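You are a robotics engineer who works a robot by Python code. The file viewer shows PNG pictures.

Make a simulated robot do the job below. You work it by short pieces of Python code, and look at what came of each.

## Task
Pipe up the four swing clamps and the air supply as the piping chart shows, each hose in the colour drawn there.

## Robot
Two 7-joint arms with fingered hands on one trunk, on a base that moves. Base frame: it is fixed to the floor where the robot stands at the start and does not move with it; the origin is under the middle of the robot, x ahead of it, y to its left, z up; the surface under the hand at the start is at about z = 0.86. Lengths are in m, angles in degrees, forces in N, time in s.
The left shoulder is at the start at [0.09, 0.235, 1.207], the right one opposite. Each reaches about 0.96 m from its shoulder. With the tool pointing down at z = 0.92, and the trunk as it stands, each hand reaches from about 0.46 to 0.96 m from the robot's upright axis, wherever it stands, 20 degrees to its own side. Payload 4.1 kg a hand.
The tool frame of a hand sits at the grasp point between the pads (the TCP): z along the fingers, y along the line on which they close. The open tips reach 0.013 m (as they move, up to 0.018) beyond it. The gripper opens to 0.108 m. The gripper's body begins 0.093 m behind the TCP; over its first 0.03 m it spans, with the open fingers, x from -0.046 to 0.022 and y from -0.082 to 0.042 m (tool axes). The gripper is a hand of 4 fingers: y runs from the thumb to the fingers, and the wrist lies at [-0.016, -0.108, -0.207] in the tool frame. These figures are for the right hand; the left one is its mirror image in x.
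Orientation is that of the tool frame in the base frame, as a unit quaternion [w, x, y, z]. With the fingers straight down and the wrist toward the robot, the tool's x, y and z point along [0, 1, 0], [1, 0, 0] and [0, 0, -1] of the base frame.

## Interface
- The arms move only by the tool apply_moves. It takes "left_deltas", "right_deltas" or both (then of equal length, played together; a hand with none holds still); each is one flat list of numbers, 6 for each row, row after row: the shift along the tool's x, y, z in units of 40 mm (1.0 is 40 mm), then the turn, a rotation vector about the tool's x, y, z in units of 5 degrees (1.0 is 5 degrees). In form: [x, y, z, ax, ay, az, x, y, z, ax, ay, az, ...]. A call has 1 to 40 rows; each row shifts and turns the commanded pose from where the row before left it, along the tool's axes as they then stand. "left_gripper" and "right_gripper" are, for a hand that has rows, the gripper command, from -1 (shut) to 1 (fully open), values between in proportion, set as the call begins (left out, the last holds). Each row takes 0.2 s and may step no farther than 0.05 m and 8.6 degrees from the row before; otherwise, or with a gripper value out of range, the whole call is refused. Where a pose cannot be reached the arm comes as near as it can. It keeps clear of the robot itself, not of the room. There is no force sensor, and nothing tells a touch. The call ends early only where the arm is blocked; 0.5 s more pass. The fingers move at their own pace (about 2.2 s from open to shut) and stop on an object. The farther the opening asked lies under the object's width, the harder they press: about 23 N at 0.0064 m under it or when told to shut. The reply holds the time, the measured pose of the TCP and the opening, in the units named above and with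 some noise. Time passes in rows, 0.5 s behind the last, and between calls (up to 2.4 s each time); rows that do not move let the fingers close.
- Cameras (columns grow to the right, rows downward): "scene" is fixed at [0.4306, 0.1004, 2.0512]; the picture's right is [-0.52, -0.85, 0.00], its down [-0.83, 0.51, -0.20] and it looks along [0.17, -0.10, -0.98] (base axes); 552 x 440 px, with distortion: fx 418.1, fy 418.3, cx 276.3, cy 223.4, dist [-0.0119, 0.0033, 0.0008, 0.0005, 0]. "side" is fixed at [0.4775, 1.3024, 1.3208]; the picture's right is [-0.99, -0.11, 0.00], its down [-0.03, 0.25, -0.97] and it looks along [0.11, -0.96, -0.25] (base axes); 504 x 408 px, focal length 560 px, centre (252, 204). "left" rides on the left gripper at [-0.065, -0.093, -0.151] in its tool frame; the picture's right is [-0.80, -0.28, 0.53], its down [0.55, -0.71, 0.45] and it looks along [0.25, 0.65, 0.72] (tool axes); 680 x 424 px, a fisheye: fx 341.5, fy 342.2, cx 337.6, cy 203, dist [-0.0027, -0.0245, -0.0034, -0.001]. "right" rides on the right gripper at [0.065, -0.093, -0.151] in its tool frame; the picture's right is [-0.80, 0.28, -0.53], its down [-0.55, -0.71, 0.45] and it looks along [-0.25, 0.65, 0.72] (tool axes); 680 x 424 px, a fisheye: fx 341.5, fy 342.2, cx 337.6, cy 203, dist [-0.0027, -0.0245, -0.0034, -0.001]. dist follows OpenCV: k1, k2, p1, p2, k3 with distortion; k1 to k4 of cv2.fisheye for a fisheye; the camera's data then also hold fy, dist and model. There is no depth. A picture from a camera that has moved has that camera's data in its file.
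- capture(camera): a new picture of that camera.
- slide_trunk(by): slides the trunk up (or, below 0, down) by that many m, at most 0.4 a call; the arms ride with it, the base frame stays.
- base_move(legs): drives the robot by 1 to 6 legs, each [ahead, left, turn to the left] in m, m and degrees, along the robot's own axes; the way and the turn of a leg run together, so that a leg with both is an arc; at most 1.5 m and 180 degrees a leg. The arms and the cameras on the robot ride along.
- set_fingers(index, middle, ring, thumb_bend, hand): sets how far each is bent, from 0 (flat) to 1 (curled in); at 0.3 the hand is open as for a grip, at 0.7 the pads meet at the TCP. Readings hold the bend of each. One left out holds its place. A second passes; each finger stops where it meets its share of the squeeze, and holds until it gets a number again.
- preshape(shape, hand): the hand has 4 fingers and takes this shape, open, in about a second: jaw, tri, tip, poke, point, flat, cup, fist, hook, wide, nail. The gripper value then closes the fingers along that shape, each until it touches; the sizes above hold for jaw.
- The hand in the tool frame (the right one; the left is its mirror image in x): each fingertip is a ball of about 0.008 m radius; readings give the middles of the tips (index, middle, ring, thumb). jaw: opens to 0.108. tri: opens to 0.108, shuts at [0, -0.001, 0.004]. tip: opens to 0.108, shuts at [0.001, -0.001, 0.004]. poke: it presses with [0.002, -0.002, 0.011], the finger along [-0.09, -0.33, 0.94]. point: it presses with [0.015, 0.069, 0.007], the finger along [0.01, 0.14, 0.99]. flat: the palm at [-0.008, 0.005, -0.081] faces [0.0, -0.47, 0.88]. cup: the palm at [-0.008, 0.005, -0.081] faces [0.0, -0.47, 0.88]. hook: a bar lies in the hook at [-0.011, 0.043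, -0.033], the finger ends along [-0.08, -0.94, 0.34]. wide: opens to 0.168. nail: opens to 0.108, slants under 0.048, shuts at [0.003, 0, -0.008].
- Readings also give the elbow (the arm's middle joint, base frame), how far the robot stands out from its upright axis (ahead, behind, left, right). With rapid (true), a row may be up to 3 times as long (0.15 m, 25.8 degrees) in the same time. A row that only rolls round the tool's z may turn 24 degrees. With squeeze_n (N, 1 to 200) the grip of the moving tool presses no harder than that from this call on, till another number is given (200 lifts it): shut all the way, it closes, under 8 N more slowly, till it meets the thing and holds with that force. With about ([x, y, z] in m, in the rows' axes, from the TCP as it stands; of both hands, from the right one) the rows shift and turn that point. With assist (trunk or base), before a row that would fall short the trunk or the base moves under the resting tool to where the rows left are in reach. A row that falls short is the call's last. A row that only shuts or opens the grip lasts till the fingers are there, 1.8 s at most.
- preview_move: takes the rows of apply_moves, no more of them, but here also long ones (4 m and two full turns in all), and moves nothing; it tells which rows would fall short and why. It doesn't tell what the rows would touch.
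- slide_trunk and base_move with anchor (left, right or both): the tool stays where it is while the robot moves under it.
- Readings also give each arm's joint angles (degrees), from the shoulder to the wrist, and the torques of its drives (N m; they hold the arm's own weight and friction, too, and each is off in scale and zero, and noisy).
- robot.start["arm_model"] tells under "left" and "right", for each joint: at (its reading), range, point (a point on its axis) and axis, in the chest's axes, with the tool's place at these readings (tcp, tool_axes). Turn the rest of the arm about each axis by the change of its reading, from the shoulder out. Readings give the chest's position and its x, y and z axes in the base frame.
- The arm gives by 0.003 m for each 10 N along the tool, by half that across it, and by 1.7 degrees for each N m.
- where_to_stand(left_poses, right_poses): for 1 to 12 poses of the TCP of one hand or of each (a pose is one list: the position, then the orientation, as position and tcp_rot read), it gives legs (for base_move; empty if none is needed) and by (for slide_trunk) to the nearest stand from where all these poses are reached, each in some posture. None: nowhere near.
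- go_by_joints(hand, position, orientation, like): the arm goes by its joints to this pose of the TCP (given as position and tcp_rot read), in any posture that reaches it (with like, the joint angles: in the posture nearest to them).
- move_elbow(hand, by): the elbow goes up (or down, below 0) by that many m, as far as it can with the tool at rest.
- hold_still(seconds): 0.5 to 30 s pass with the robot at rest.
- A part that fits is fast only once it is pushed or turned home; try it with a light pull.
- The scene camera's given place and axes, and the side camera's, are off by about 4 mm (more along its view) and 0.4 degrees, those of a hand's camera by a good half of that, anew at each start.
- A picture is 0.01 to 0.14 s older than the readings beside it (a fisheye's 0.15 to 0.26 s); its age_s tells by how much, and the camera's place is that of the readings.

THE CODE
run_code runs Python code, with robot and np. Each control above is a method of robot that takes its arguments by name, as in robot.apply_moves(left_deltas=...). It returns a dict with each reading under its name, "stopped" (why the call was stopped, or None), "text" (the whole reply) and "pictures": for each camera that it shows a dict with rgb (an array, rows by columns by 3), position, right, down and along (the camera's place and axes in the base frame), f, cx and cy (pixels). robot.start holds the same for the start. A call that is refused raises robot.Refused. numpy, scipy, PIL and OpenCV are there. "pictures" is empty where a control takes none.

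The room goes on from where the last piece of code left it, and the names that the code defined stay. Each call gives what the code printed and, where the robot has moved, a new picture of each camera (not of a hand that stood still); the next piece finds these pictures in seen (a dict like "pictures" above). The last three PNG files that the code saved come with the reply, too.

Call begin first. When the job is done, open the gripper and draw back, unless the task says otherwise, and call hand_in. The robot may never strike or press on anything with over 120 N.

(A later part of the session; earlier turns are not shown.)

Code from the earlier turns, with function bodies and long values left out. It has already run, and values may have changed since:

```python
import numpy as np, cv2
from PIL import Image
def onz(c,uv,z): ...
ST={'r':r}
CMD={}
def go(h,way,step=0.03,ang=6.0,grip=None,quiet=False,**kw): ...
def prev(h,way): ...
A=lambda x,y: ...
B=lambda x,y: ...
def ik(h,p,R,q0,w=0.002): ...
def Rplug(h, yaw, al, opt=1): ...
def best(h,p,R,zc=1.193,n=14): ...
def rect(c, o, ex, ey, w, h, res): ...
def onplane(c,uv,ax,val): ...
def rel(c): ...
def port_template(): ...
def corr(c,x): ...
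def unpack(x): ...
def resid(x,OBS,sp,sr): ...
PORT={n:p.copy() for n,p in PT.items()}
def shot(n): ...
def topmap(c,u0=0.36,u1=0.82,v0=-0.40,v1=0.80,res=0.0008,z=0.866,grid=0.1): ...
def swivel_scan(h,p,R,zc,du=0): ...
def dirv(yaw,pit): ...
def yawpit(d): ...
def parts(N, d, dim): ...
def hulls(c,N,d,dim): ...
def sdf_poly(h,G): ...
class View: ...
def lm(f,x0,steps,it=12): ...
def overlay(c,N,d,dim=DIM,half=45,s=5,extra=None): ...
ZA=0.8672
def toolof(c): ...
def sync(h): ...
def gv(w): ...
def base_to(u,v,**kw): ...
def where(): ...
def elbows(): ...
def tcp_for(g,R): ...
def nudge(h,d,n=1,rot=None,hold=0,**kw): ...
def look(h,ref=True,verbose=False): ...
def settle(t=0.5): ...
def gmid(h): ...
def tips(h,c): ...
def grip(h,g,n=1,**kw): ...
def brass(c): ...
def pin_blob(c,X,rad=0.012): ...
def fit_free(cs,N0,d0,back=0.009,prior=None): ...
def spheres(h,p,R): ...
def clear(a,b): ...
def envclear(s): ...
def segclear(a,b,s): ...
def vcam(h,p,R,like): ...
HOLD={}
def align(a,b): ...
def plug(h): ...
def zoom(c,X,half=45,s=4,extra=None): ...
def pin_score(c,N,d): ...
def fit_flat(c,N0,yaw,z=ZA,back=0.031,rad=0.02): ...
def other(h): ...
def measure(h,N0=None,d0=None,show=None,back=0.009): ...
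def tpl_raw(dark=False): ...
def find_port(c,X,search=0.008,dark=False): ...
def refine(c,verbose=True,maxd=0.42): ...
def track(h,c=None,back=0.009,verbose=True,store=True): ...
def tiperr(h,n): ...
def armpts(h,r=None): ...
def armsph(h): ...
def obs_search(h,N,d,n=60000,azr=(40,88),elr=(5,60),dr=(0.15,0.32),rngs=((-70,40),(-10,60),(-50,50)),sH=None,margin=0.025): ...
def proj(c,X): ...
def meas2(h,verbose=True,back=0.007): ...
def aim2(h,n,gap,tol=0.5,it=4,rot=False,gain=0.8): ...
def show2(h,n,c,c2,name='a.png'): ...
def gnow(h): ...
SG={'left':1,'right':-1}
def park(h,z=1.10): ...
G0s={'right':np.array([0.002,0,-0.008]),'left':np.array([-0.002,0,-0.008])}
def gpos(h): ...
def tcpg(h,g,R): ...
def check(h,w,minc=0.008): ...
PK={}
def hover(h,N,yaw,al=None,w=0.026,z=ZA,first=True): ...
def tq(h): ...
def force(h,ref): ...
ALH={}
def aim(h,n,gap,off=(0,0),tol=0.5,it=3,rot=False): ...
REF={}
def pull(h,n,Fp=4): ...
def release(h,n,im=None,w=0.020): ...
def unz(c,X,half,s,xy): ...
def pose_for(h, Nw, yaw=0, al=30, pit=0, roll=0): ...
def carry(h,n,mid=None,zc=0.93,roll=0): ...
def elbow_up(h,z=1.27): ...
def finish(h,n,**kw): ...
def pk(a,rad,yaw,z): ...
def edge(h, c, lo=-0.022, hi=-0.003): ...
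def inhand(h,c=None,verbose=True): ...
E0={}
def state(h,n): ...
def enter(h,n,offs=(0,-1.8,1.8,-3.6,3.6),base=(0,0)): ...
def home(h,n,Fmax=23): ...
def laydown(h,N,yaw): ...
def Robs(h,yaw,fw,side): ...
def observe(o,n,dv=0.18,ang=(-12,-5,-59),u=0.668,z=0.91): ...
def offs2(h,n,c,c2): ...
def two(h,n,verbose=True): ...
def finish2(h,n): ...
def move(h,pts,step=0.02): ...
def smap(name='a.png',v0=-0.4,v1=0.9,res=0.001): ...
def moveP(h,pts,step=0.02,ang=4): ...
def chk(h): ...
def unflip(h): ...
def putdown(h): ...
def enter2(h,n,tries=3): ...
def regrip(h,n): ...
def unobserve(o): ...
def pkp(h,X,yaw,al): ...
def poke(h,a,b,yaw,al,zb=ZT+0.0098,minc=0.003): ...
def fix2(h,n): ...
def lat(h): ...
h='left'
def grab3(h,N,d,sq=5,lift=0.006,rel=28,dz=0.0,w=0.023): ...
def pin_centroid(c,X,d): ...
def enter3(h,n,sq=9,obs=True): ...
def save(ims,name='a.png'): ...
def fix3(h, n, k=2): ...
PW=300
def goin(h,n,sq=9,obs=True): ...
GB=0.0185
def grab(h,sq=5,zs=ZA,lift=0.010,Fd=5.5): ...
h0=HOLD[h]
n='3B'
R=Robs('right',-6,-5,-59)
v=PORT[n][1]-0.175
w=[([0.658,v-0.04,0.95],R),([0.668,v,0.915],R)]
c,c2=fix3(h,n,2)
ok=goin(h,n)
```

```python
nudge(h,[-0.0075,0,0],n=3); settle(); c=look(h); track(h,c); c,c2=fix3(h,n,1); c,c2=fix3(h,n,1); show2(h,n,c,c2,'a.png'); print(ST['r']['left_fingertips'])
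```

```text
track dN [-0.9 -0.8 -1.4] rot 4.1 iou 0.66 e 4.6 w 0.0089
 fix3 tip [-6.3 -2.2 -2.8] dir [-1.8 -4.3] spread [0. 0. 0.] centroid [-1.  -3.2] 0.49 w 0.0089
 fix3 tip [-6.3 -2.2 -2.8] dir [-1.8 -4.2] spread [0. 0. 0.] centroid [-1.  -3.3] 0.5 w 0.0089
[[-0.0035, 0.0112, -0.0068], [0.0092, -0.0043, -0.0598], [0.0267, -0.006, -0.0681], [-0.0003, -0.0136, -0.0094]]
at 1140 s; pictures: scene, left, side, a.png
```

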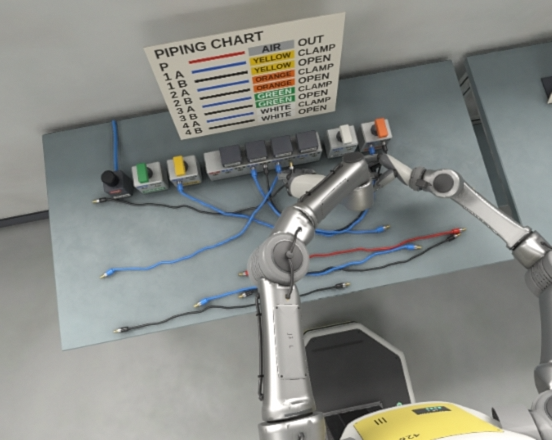

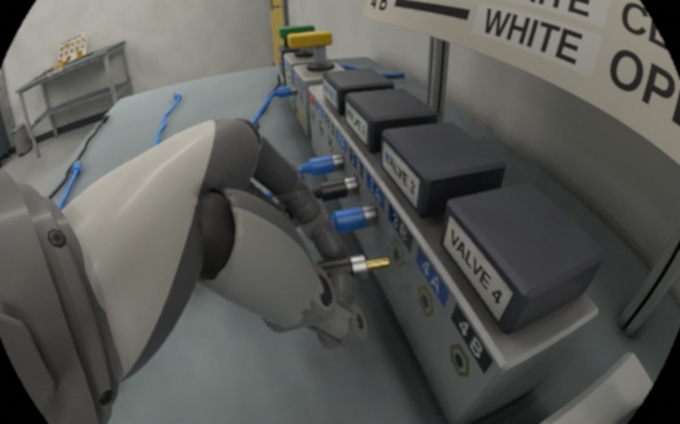

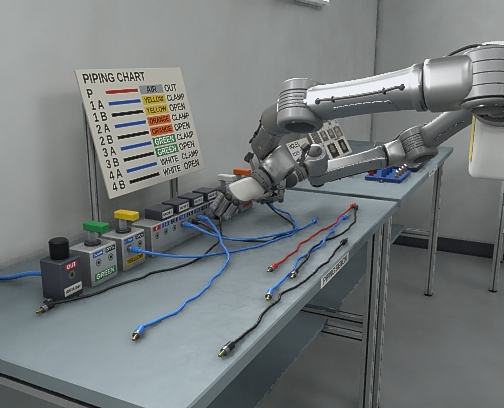

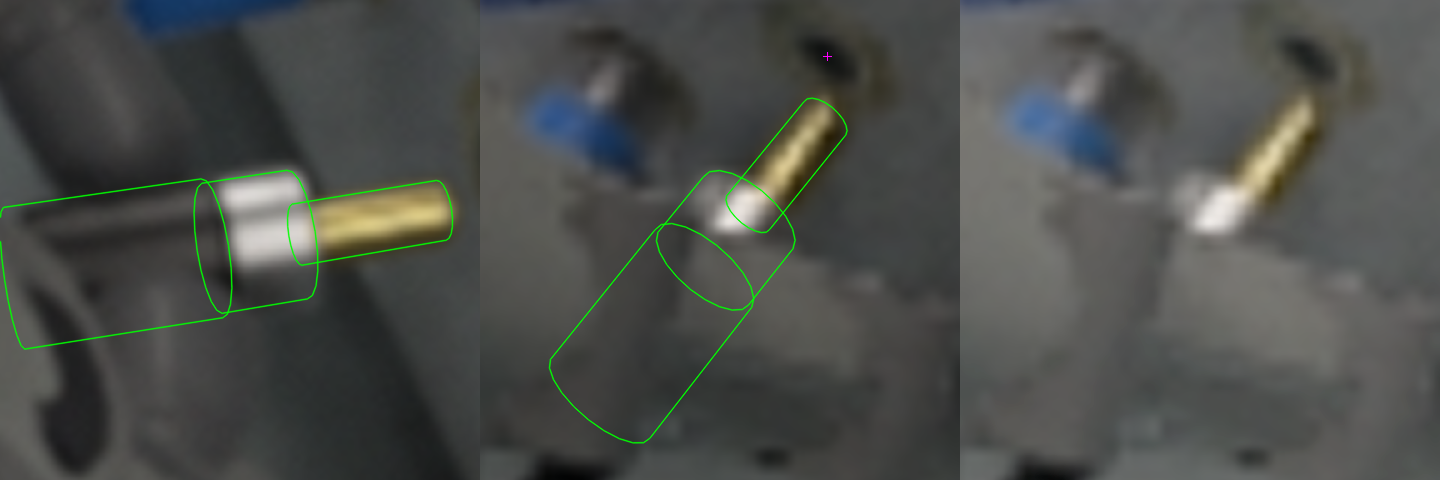

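```python
def fix4(h,n,show=None):
    c=look(h); c2=look(other(h)); N_,d_=plug(h); p,R=toolof(c)
    Nn,dn,e=fit_free([c,c2],N_,d_,back=0.003,prior=lambda N,d:(d-d_)*PW); HOLD[h]=(R.T@(Nn-p),R.T@dn)
    o,b,q=offs2(h,n,c,c2); X=Nn+dn*0.007; sh=np.r_[0,PORT[n][1:]+o/1000-X[1:]]; t0=tiperr(h,n)
    if q>0.25 and np.linalg.norm(sh)<0.003: HOLD[h]=(HOLD[h][0]+R.T@sh*0.5,HOLD[h][1])
    print(' fix4 tip',tiperr(h,n).round(1),'dir',np.round(yawpit(dn),1),'centroid-fit',(sh[1:]*1000).round(1),round(q,2),'w',ST['r'][h+'_grip_width'])
    E0[h]=edge(h,c,-0.012,-0.004)[0]
    if show: show2(h,n,c,c2,show)
    return c,c2
def goin(h,n,obs=True):
    e0=tiperr(h,n); REF[h]=tq(h); E0[h]=edge(h,look(h),-0.012,-0.004)[0]
    for k in range(4):
        nudge(h,[(0.0012-e0[0]/1000) if k==0 else 0.0017,0,0],n=3 if k==0 else 2); settle(); c,F,e,sl,dep,g=state(h,n); print('  in',e.round(1),'F',F.round(1),'slip',round(sl,1),'depth',round(dep,1),'w',ST['r'][h+'_grip_width'])
        ok=dep>2.6 and sl<1.5
        if ok or F[0]>(3.5 if dep<0.3 else 6.5) or sl>1.3: break
    ims=[overlay(c,*plug(h),half=38,s=5,extra=[PORT[n]])]
    if obs: ims.append(zoom(look(other(h)),PORT[n],19,10))
    save(ims,'c.png'); return ok
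fix4(h,n); aim(h,n,0.0045,tol=0.4,it=2); fix4(h,n,'e.png'); aim(h,n,0.0035,tol=0.5,it=2)
ok=goin(h,n); print(ok)
```

```text
fix4 tip [-6.3 -1.8 -3.2] dir [-1.8 -4.3] centroid-fit [ 0.9 -0.9] 0.48 w 0.0089
  aim 2 [-3.8 -0.7  0.1] [-1.8 -4.3]
 fix4 tip [-4.  -0.9 -0.1] dir [-2.1 -4.4] centroid-fit [ 1.  -1.1] 0.49 w 0.0096
  aim 2 [-3.7  0.4  0.6] [-2.1 -4.4]
  in [0.8 0.9 0.5] F [-0.1  0.   0.3] slip 0.2 depth 0.6 w 0.0088
  in [2.2 0.9 0.3] F [ 2.   0.6 -0.5] slip 0.4 depth 1.8 w 0.0094
  in [ 2.9 -0.3  0.5] F [ 2.1  0.2 -0.3] slip 1.0 depth 1.9 w 0.0079
  in [ 4.  -0.7 -0.5] F [2.4 0.1 0.4] slip 1.8 depth 2.2 w 0.0086
False
at 1151 s; pictures: scene, left, side, e.png, c.png
```

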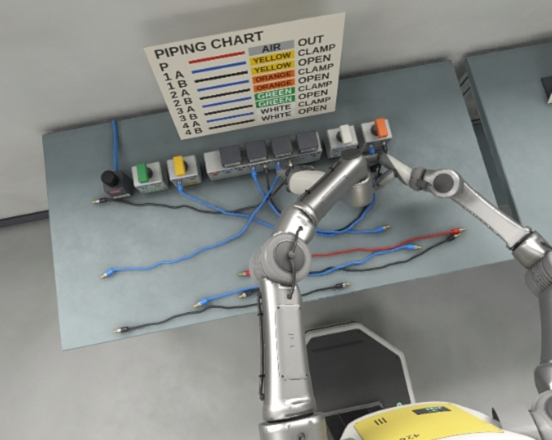

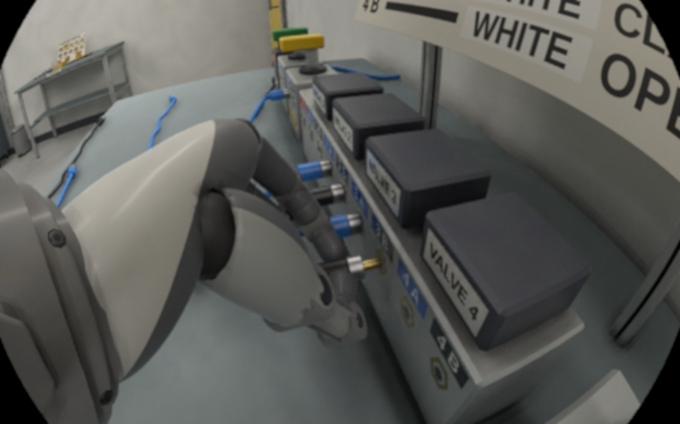

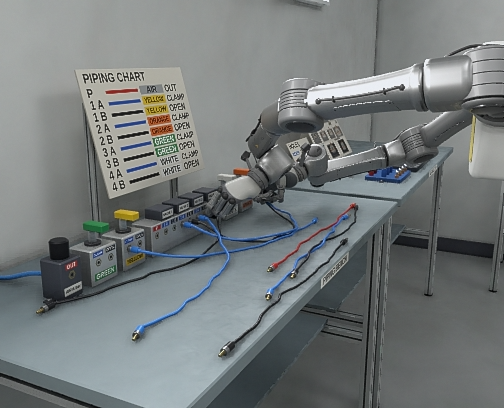

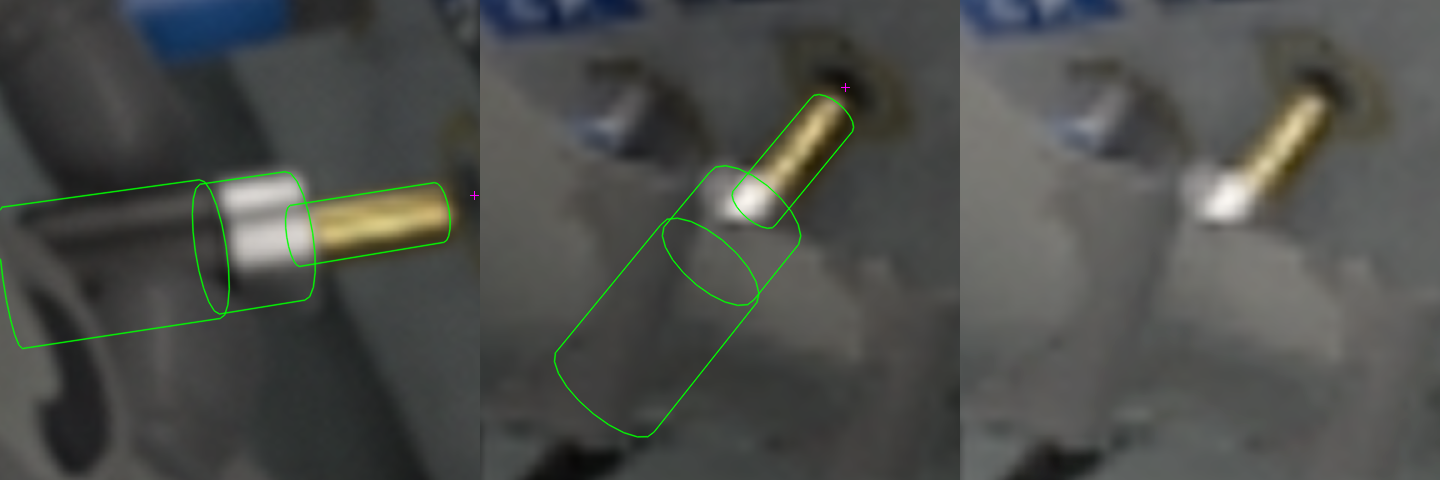

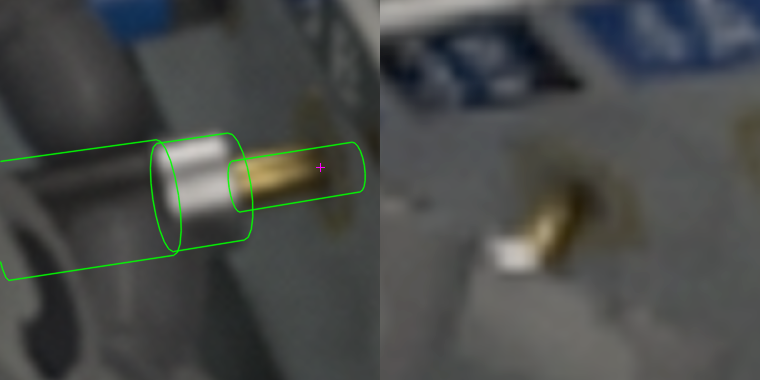

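```python
E0[h]-=1.2
grip(h,-1,1,squeeze_n=13); ims=[]
for k in range(4):
    nudge(h,[0.0018,0,0],n=2); settle(); c,F,e,sl,dep,g=state(h,n); print('  in',e.round(1),'F',F.round(1),'slip',round(sl,1),'depth',round(dep,1),'w',ST['r'][h+'_grip_width'])
    ims.append(overlay(c,*plug(h),half=38,s=5,extra=[PORT[n]]))
    if F[0]>11 or sl>2.6 or dep>6.3: break
save(ims,'e.png')
```

```text
in [ 5.  -1.   1.1] F [4.9 0.8 1. ] slip 0.8 depth 4.2 w 0.0073
  in [ 7.1 -0.8  0.5] F [ 4.8  1.1 -0.7] slip 1.2 depth 5.9 w 0.0079
  in [ 8.2 -1.   0.9] F [6.4 1.  0.1] slip 1.2 depth 7.0 w 0.0086
at 1156 s; pictures: scene, left, side, e.png
```

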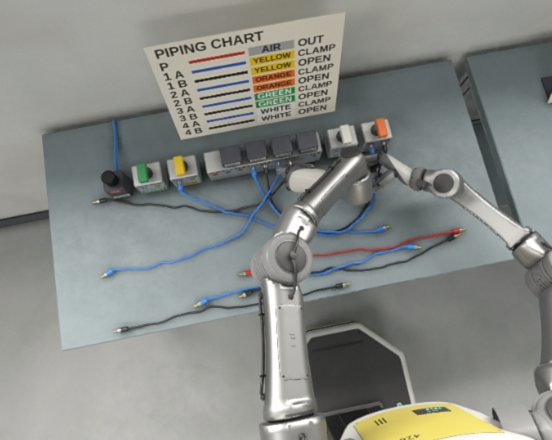

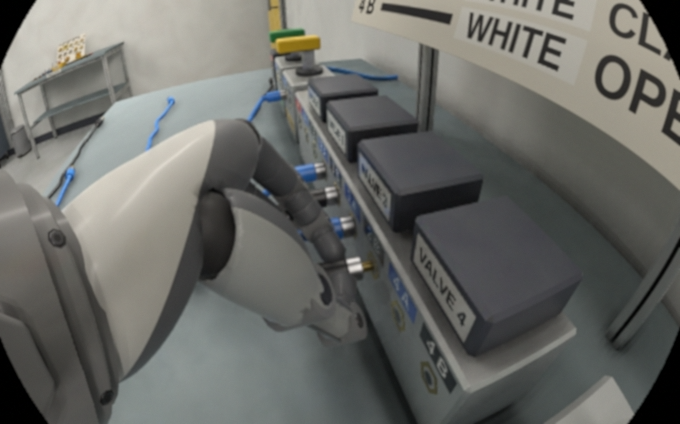

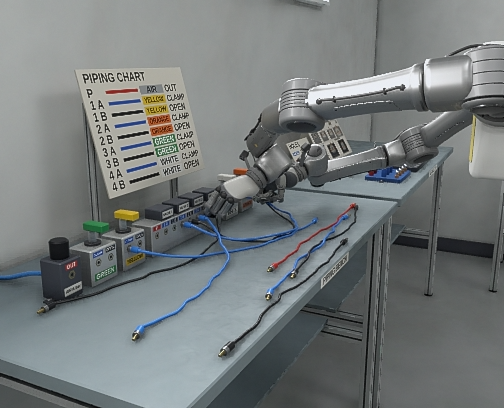

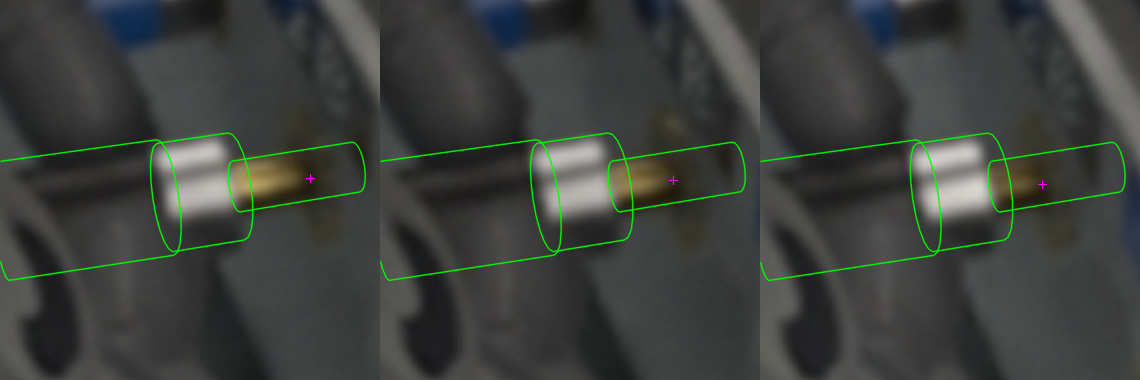

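```python
ok=regrip(h,n); print(ok)
if ok: ok=finish2(h,n)
```

```text
half [ 8.2 -1.   1. ] F [6.4 1.  0.1] slip 1.2 depth 7.0 w 0.0086
regrip g [-18.5   0.7  -0.5] depth 7.1 F [ 1.7 -1.3  2.5] w 0.0095
True
 push 0 [ 7.8  0.  -0.2] F [ 6.5 -1.   2.9] slip 0.4 depth 7.4 0.73 w 0.0097
 push 1 [ 9.5 -0.3  0.1] F [10.2 -0.9  1.8] slip 0.6 depth 8.9 0.74 w 0.0096
 push 2 [10.  -0.7  0.2] F [11.6 -1.3  1. ] slip 0.8 depth 9.2 0.73 w 0.0098
 push 3 [11.2 -0.7 -0. ] F [14.7 -0.5  1.2] slip 1.0 depth 10.2 0.74 w 0.0098
 push 4 [14.6 -0.8 -0.3] F [11.9 -0.  -0.2] slip 0.8 depth 13.8 0.67 w 0.0097
 push 5 [15.1 -1.2  0.1] F [15.1 -0.9  0.9] slip 1.0 depth 14.1 0.64 w 0.0098
 push 6 [15.9 -1.2 -0.5] F [21.1  0.1  0.4] slip 1.6 depth 14.3 0.62 w 0.0105
 pull [13.  -1.   1.2] F [-5.9  0.8  1.5]
DONE 3B
at 1185 s; pictures: scene, left, side, c.png, a.png, b.png
```

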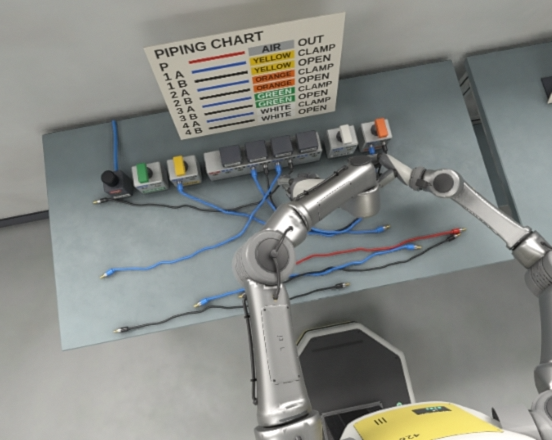

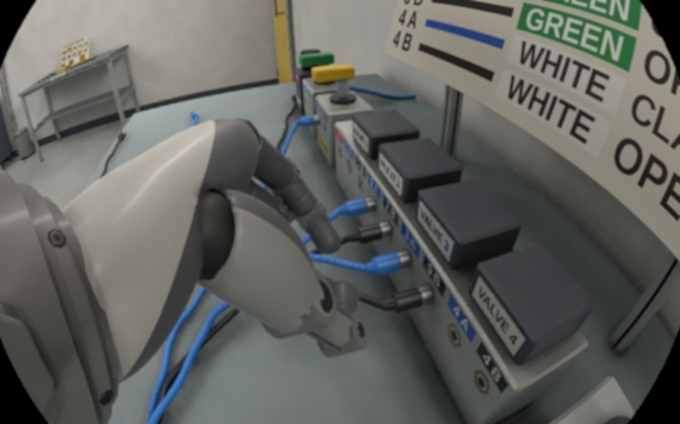

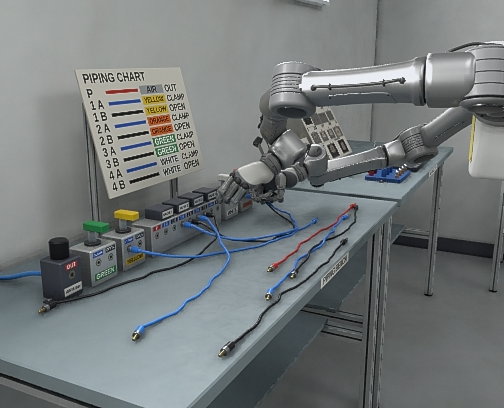

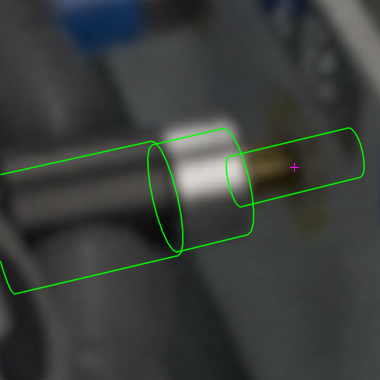

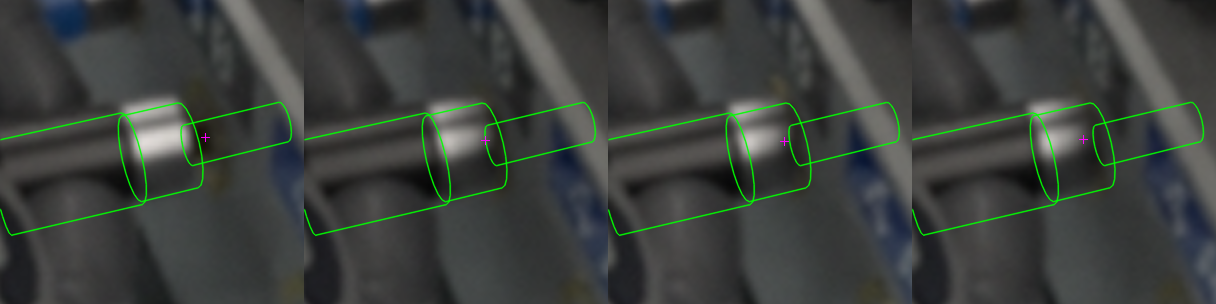

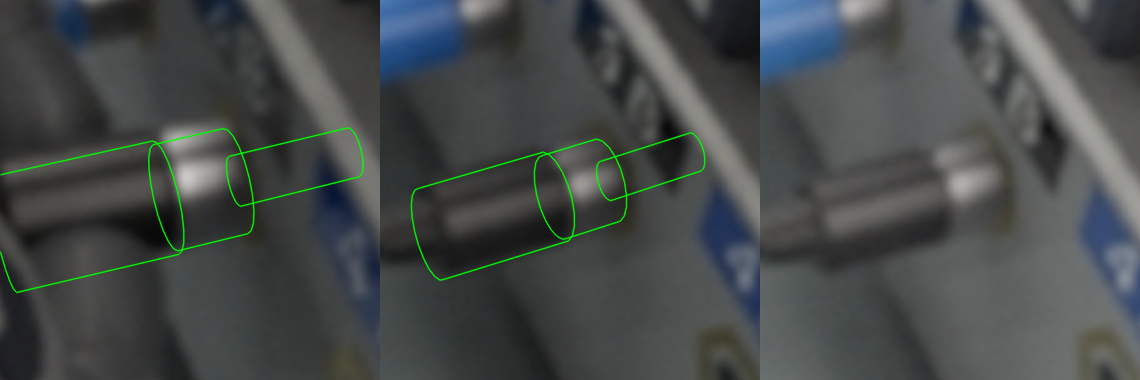

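```python
unobserve('right'); park('left'); unflip('left'); unflip('right'); print(elbows())
smap('a.png',res=0.001)
```

```text
parked right [ 0.533 -0.266  1.098] [ 0.225 -0.55   1.358] [76.3, 85.7, -69.1, 119.2, -109.9, 63.9, -122.0]
parked left [0.539 0.334 1.102] [0.222 0.579 1.441] [110.7, 87.6, -113.1, 118.1, -107.6, 48.1, -117.8]
{'left': array([0.222, 0.579, 1.441]), 'right': array([ 0.228, -0.55 ,  1.357])}
at 1192 s; pictures: scene, right, left, side, a.png
```

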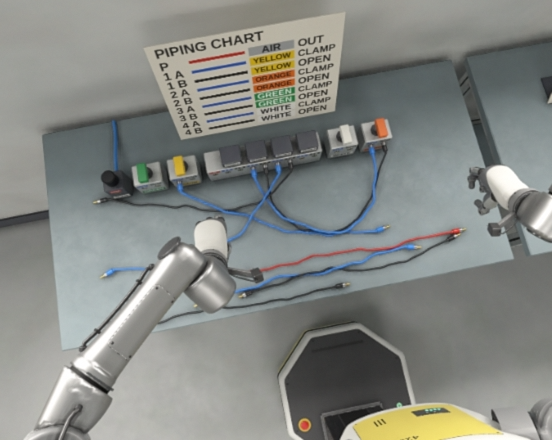

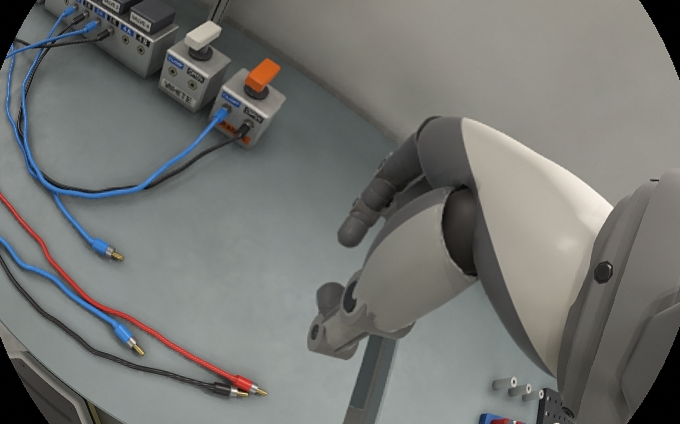

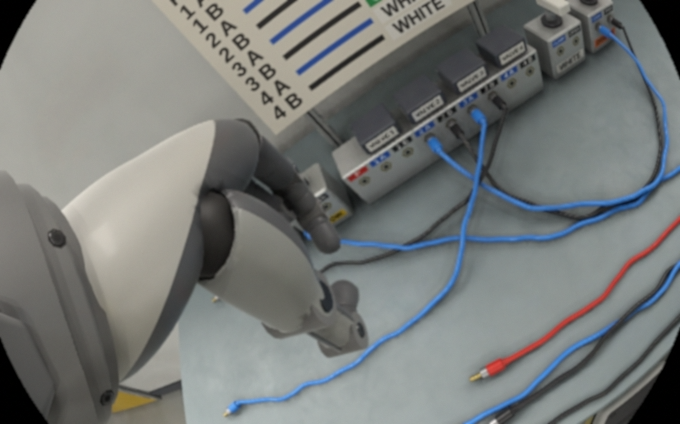

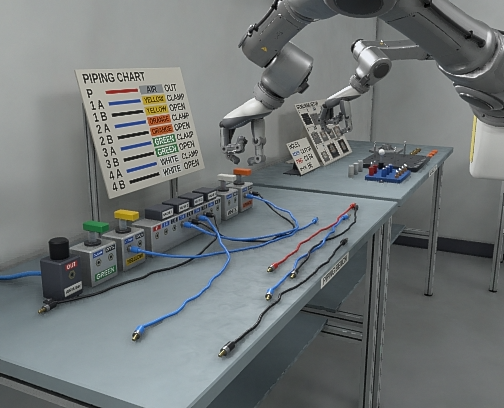

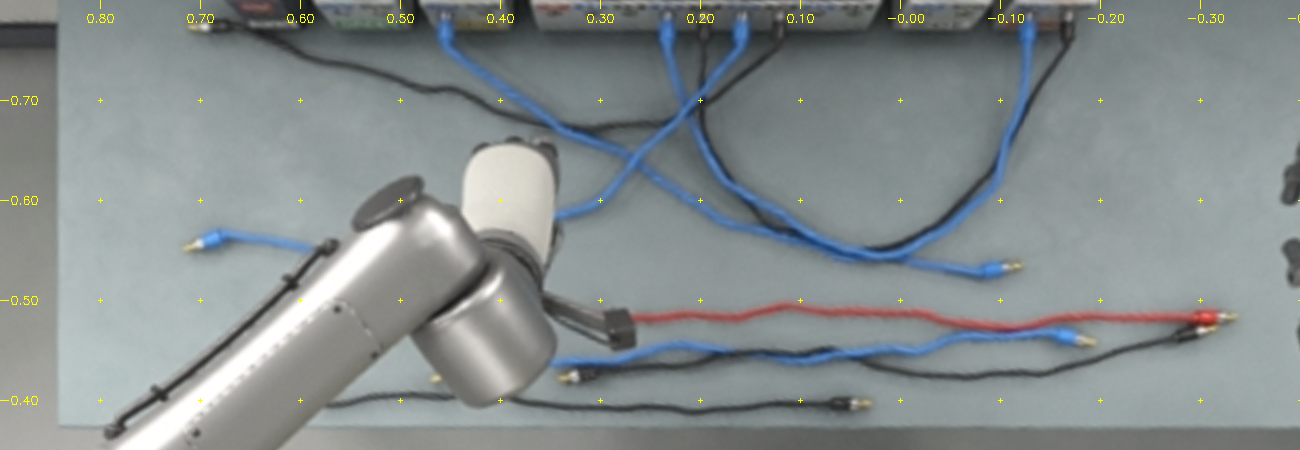

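```python
base_to(0.0,0.64); print(elbows())
look('left',False); R=Rplug('left',-70,20); w=[(np.array([0.70,0.74,1.0]),R)]; print(prev('left',w)[:200])
go('left',w,quiet=True); settle(); c=look('left',verbose=True); Image.fromarray(topmap(c,0.50,0.90,0.40,0.85,0.0005,grid=0.05)).save('a.png'); print(elbows())
```

```text
base [-0.     0.622  0.7  ]
{'left': array([0.23 , 1.179, 1.44 ]), 'right': array([0.258, 0.055, 1.356])}
every row is in reach
left fingertips at the last pose, as now bent (base frame): [[0.933, 0.453, 1.009], [0.911, 0.48, 1.046], [0.907, 0.498, 1.048], [0.897, 0.455, 1.009]]
left ['AIR', 'GC', 'GO', 'YO'] shift mm [-0.2 -0.1 -0.9] deg [-0.03 -0.05  0.03] res 0.3
{'left': array([0.419, 1.032, 1.364]), 'right': array([0.258, 0.055, 1.356])}
at 1199 s; pictures: scene, right, left, side, a.png
```

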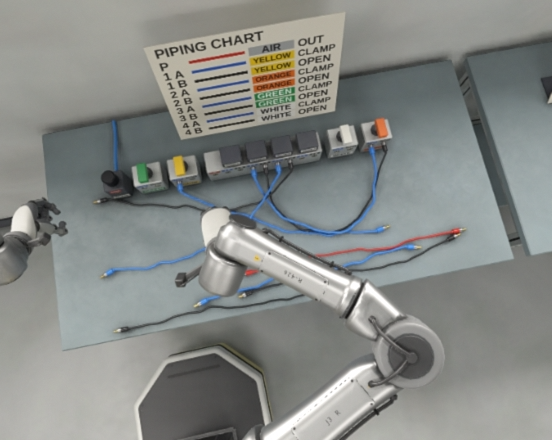

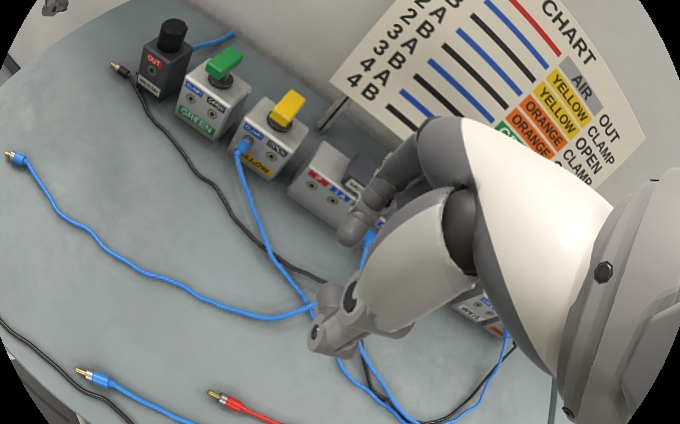

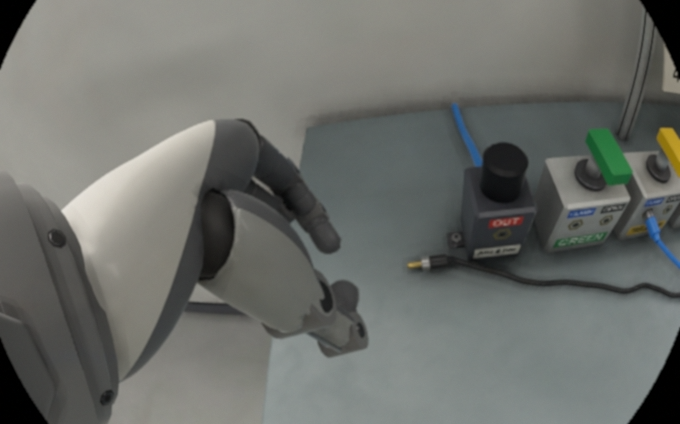

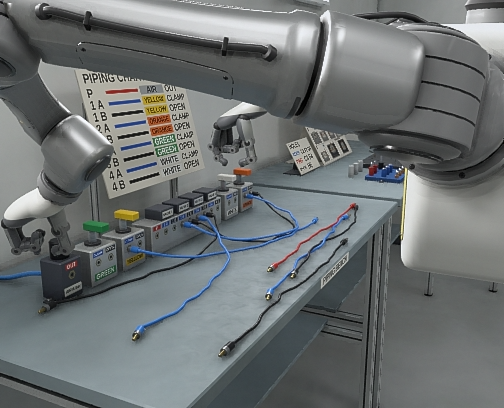

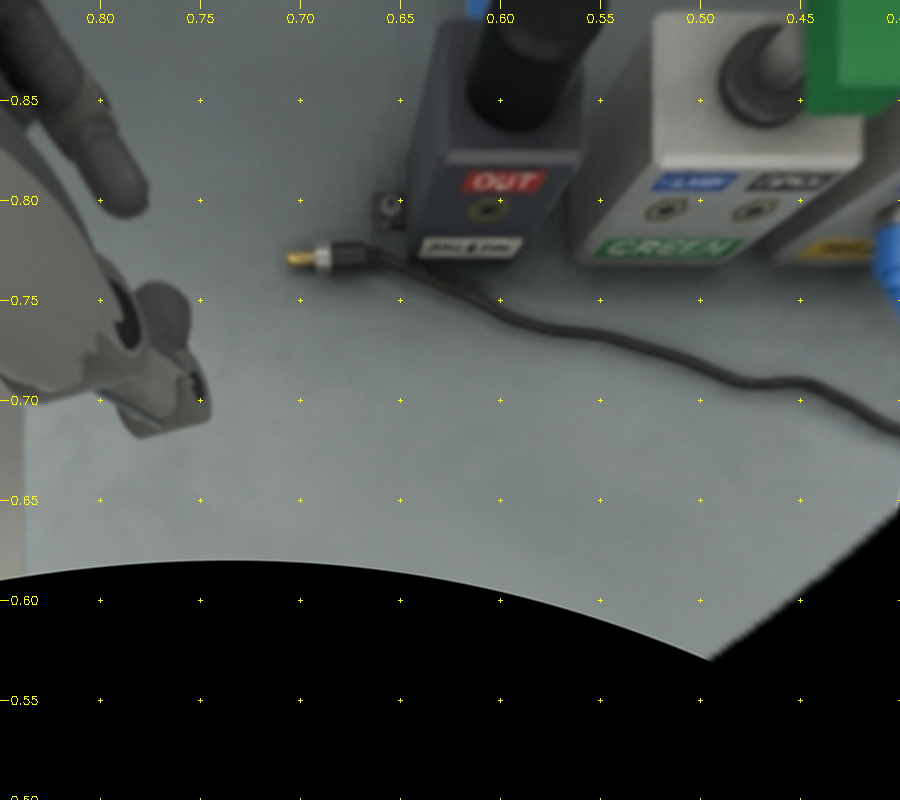

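```python
h='left'; N,yaw,q=fit_flat(c,[0.7715,0.692],93); print(N,yaw,q); im0=overlay(c,N,dirv(yaw,0),half=45,s=4)
g=N-dirv(yaw,0)*0.0155; R=Rplug(h,yaw-180,16); print(envclear(spheres(h,tcpg(h,g,R),R)).round(3))
w=[(tcpg(h,g+[0,0.01,0.07],R),R),(tcpg(h,g+[0,0,0.018],R),R)]; print(prev(h,w)[:40])
go(h,w,step=0.02,quiet=True,grip=gv(0.022)); settle(); c=look(h); save([im0,overlay(c,N,dirv(yaw,0),half=55,s=4,extra=tips(h,c))]); print(((gpos(h)-g)*1000).round(1))
```

```text
[0.77   0.6927 0.8672] 92.54488737203918 0.73
[-0.003 -0.002  0.005  0.027  0.031  0.001  0.02   0.045  0.023  0.026  0.038  0.033  0.046  0.069  0.086  0.074  0.091]
every row is in reach
left fingertips at
[ 1.9  1.2 18.4]
at 1202 s; pictures: scene, left, side, a.png
```

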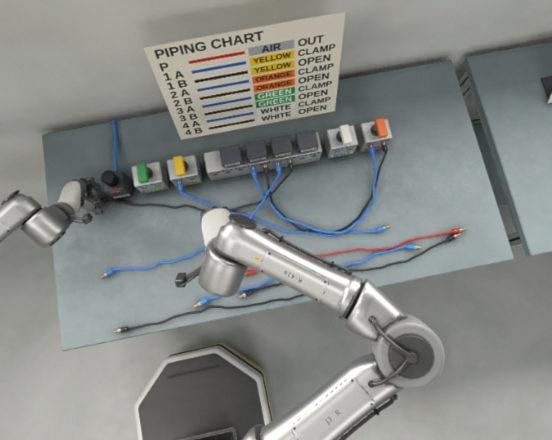

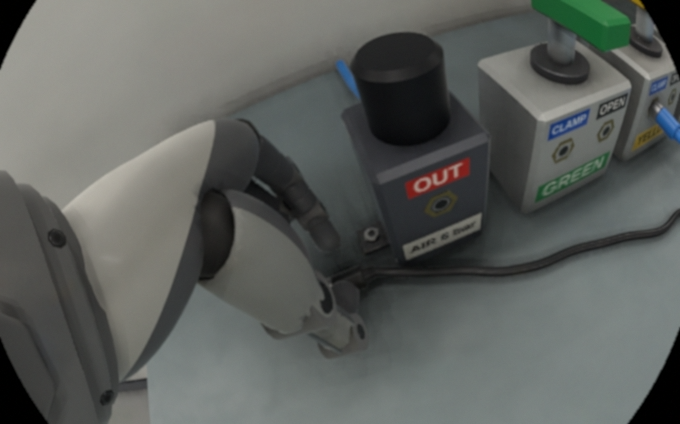

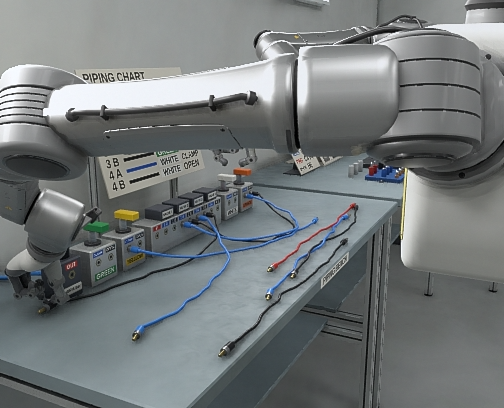

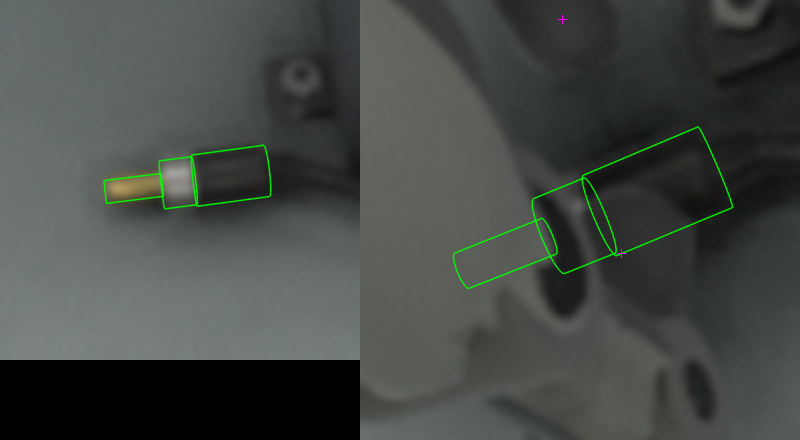

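```python
def pinch(h,g,R,sq=6,lift=0.008):
    g=np.asarray(g,float); look(h); go(h,[(tcpg(h,g+[0,0,0.007],R),R)],step=0.006,quiet=True); settle(); look(h); ref=tq(h)
    go(h,[(tcpg(h,g,R),R)],step=0.005,quiet=True); settle(); look(h); F=force(h,ref)
    for k in range(3):
        if F[2]<-4.5 or np.abs(F[:2]).max()>7: break
        nudge(h,[0,0,-0.001]); settle(); look(h); F=force(h,ref)
    print('down',((gpos(h)-g)*1000).round(1),'F',F.round(1))
    r=grip(h,-1,3,squeeze_n=sq); settle(); look(h); p,R=CMD[h]; go(h,[(p+[0,0,0.002],R),(p+[0,0,lift],R)],step=0.004,quiet=True); settle(); look(h)
    print('w',ST['r'][h+'_grip_width']); return ST['r'][h+'_grip_width']
def drag(h,pts,step=0.012,ang=4):
    # pts: [u,v,z,hand yaw,al] of the pinch point
    w=[(tcpg(h,m[:3],Rplug(h,m[3],m[4])),Rplug(h,m[3],m[4])) for m in pts]; t=prev(h,w)
    if not t.startswith('every'): print(t[:500]); raise Exception('no way')
    r=go(h,w,step=step,ang=ang,quiet=True); settle(); look(h); print('dragged',gpos(h).round(3),'w',ST['r'][h+'_grip_width'],r['stopped'],elbows()[h])
def letgo(h,w=0.026,up=0.07):
    look(h); p,R=CMD[h]; go(h,[(p+[0,0,ZA+0.0035-gpos(h)[2]],R)],step=0.005,quiet=True); grip(h,gv(w),2); settle(); look(h); p,R=CMD[h]
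    go(h,[(p+[0,0,0.02],R),(p+[0,0,up],R)],step=0.012,quiet=True); settle()
wd=pinch(h,g,R)
if wd>0.007:
    drag(h,[[0.72,0.675,0.874,-88,16],[0.655,0.645,0.874,-100,16]]); letgo(h)
    c=look(h); Image.fromarray(topmap(c,0.50,0.85,0.35,0.80,0.0005,grid=0.05)).save('a.png')
```

```text
down [0.4 0.1 1.6] F [-0.6  0.2 -5.4]
w 0.0119
dragged [0.655 0.644 0.874] w 0.0103 None [0.451 0.97  1.274]
at 1217 s; pictures: scene, left, side, a.png
```

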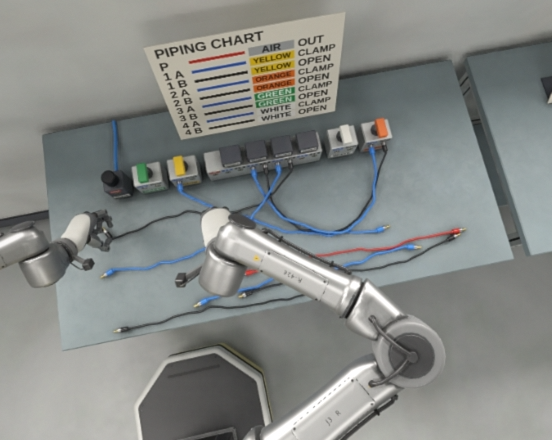

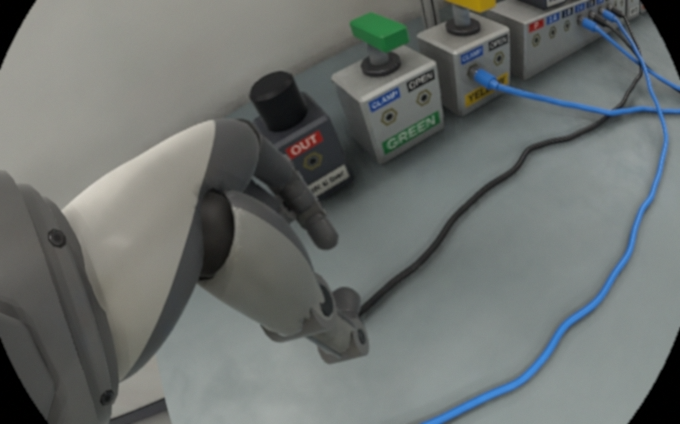

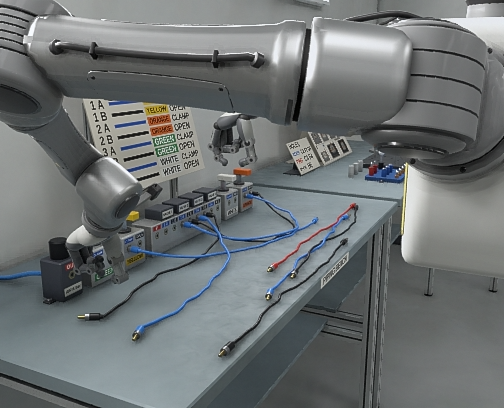

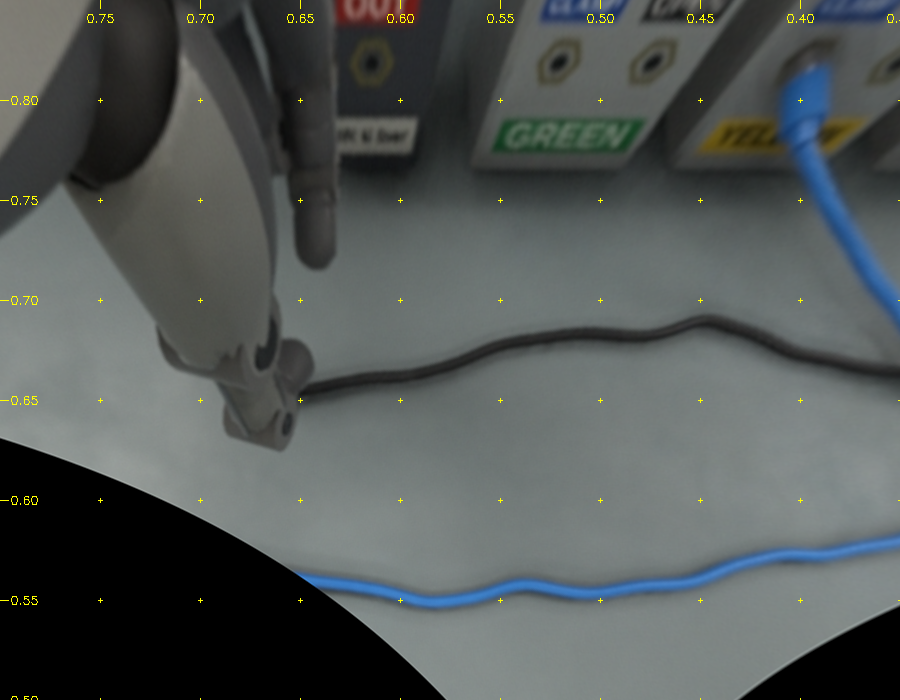

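```python
park('left'); c=look('right'); c1=shot('side')
b=pin_blob(c,np.array([0.665,0.69,ZA]),0.04); X=onz(c,b,ZA)[0]; N,yaw,q=fit_flat(c,X-dirv(55,0)*0.007,55); print(N,yaw,q); save([overlay(c,N,dirv(yaw,0),half=40,s=5)],'b.png')
hover('right',N,yaw,w=0.022)
```

```text
parked left [0.562 0.925 1.1  ] [0.251 1.166 1.449] [112.6, 83.9, -115.2, 116.5, -106.6, 47.1, -117.3]
[0.6832 0.6794 0.8672] 40.937262571958065 0.25
far fit [0.6793 0.6825 0.8672] 28.9 0.56
near fit [0.6795 0.6827 0.8672] 30.0 0.64 elbow [0.457 0.411 1.179] [75.1, 15.1, -82.9, 75.9, -145.5, 91.6, -27.8]
at 1225 s; pictures: scene, right, left, side, b.png, a.png
```

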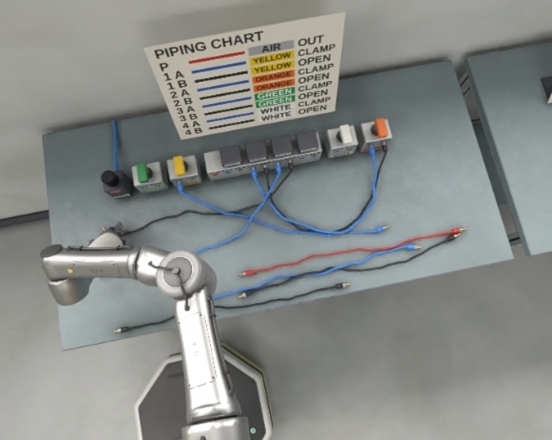

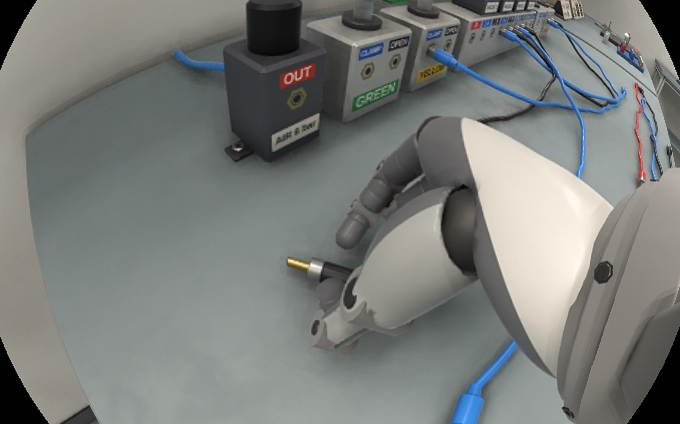

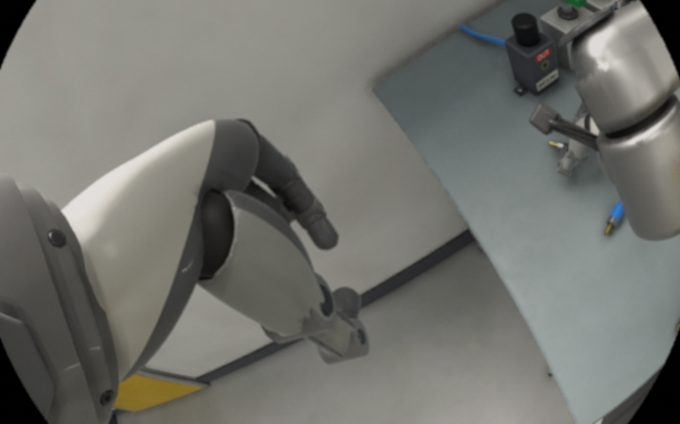

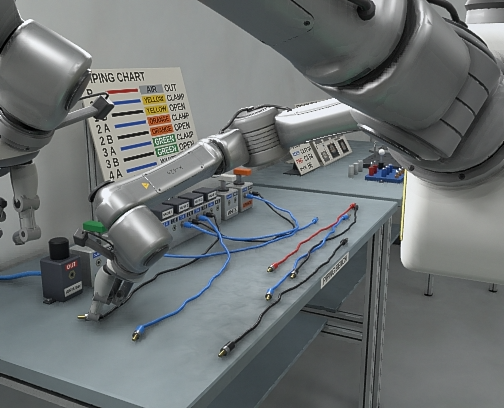

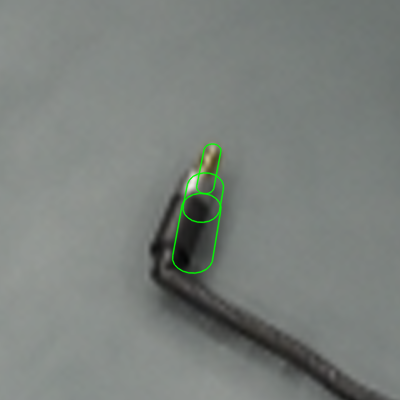

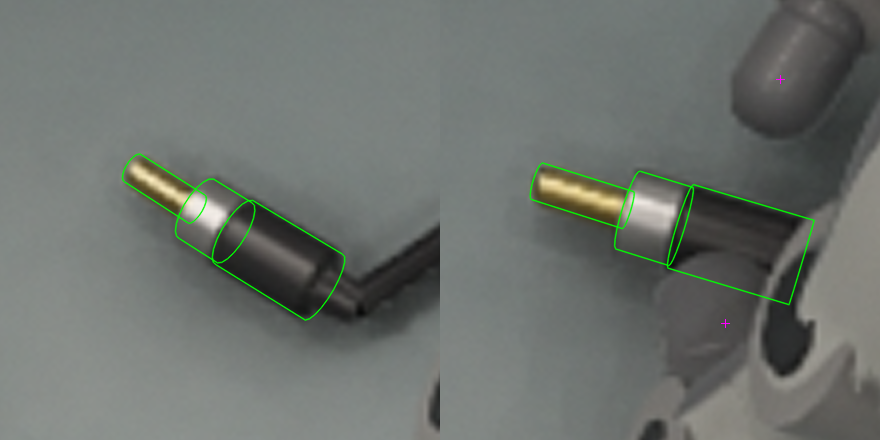

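```python
h='right'; n='GO'; q=grab(h,sq=7)
if q>0.45 and ST['r'][h+'_grip_width']>0.008:
    carry(h,n,mid=[[0.62,0.62,0.905,25],[0.61,0.55,0.92,15],[0.66,0.51,0.925,3]],zc=0.922,roll=0)
    aim(h,n,0.008,rot=True,it=1)
```

```text
down [-0.3 -0.2  1.5] F [-0.3 -0.4 -5.8]
shut w 0.0118 [ 0.  -0.3  0.6]
inhand ahead,y,up mm [19.5 -0.2 -0. ] yaw,pit [-2.1 -0.2] iou 0.71 w 0.0116 edge [-7.2  0.9]
right ['GC'] shift mm [-1.4 -0.6 -0.1] deg [ 0.    0.04 -0.01] res 0.03
inhand ahead,y,up mm [19.5 -0.8 -0.1] yaw,pit [-5.7 -0.5] iou 0.55 w 0.0094 edge [-6.8  0.9]
tip [-12.    5.1   1.2] [0.468 0.355 1.227] [80.6, 25.4, -89.5, 66.8, -128.3, 94.3, -15.3]
  aim 1 [-8.1  0.2  0.2] [0.1 0.2]
at 1239 s; pictures: scene, right, side, b.png, c.png
```

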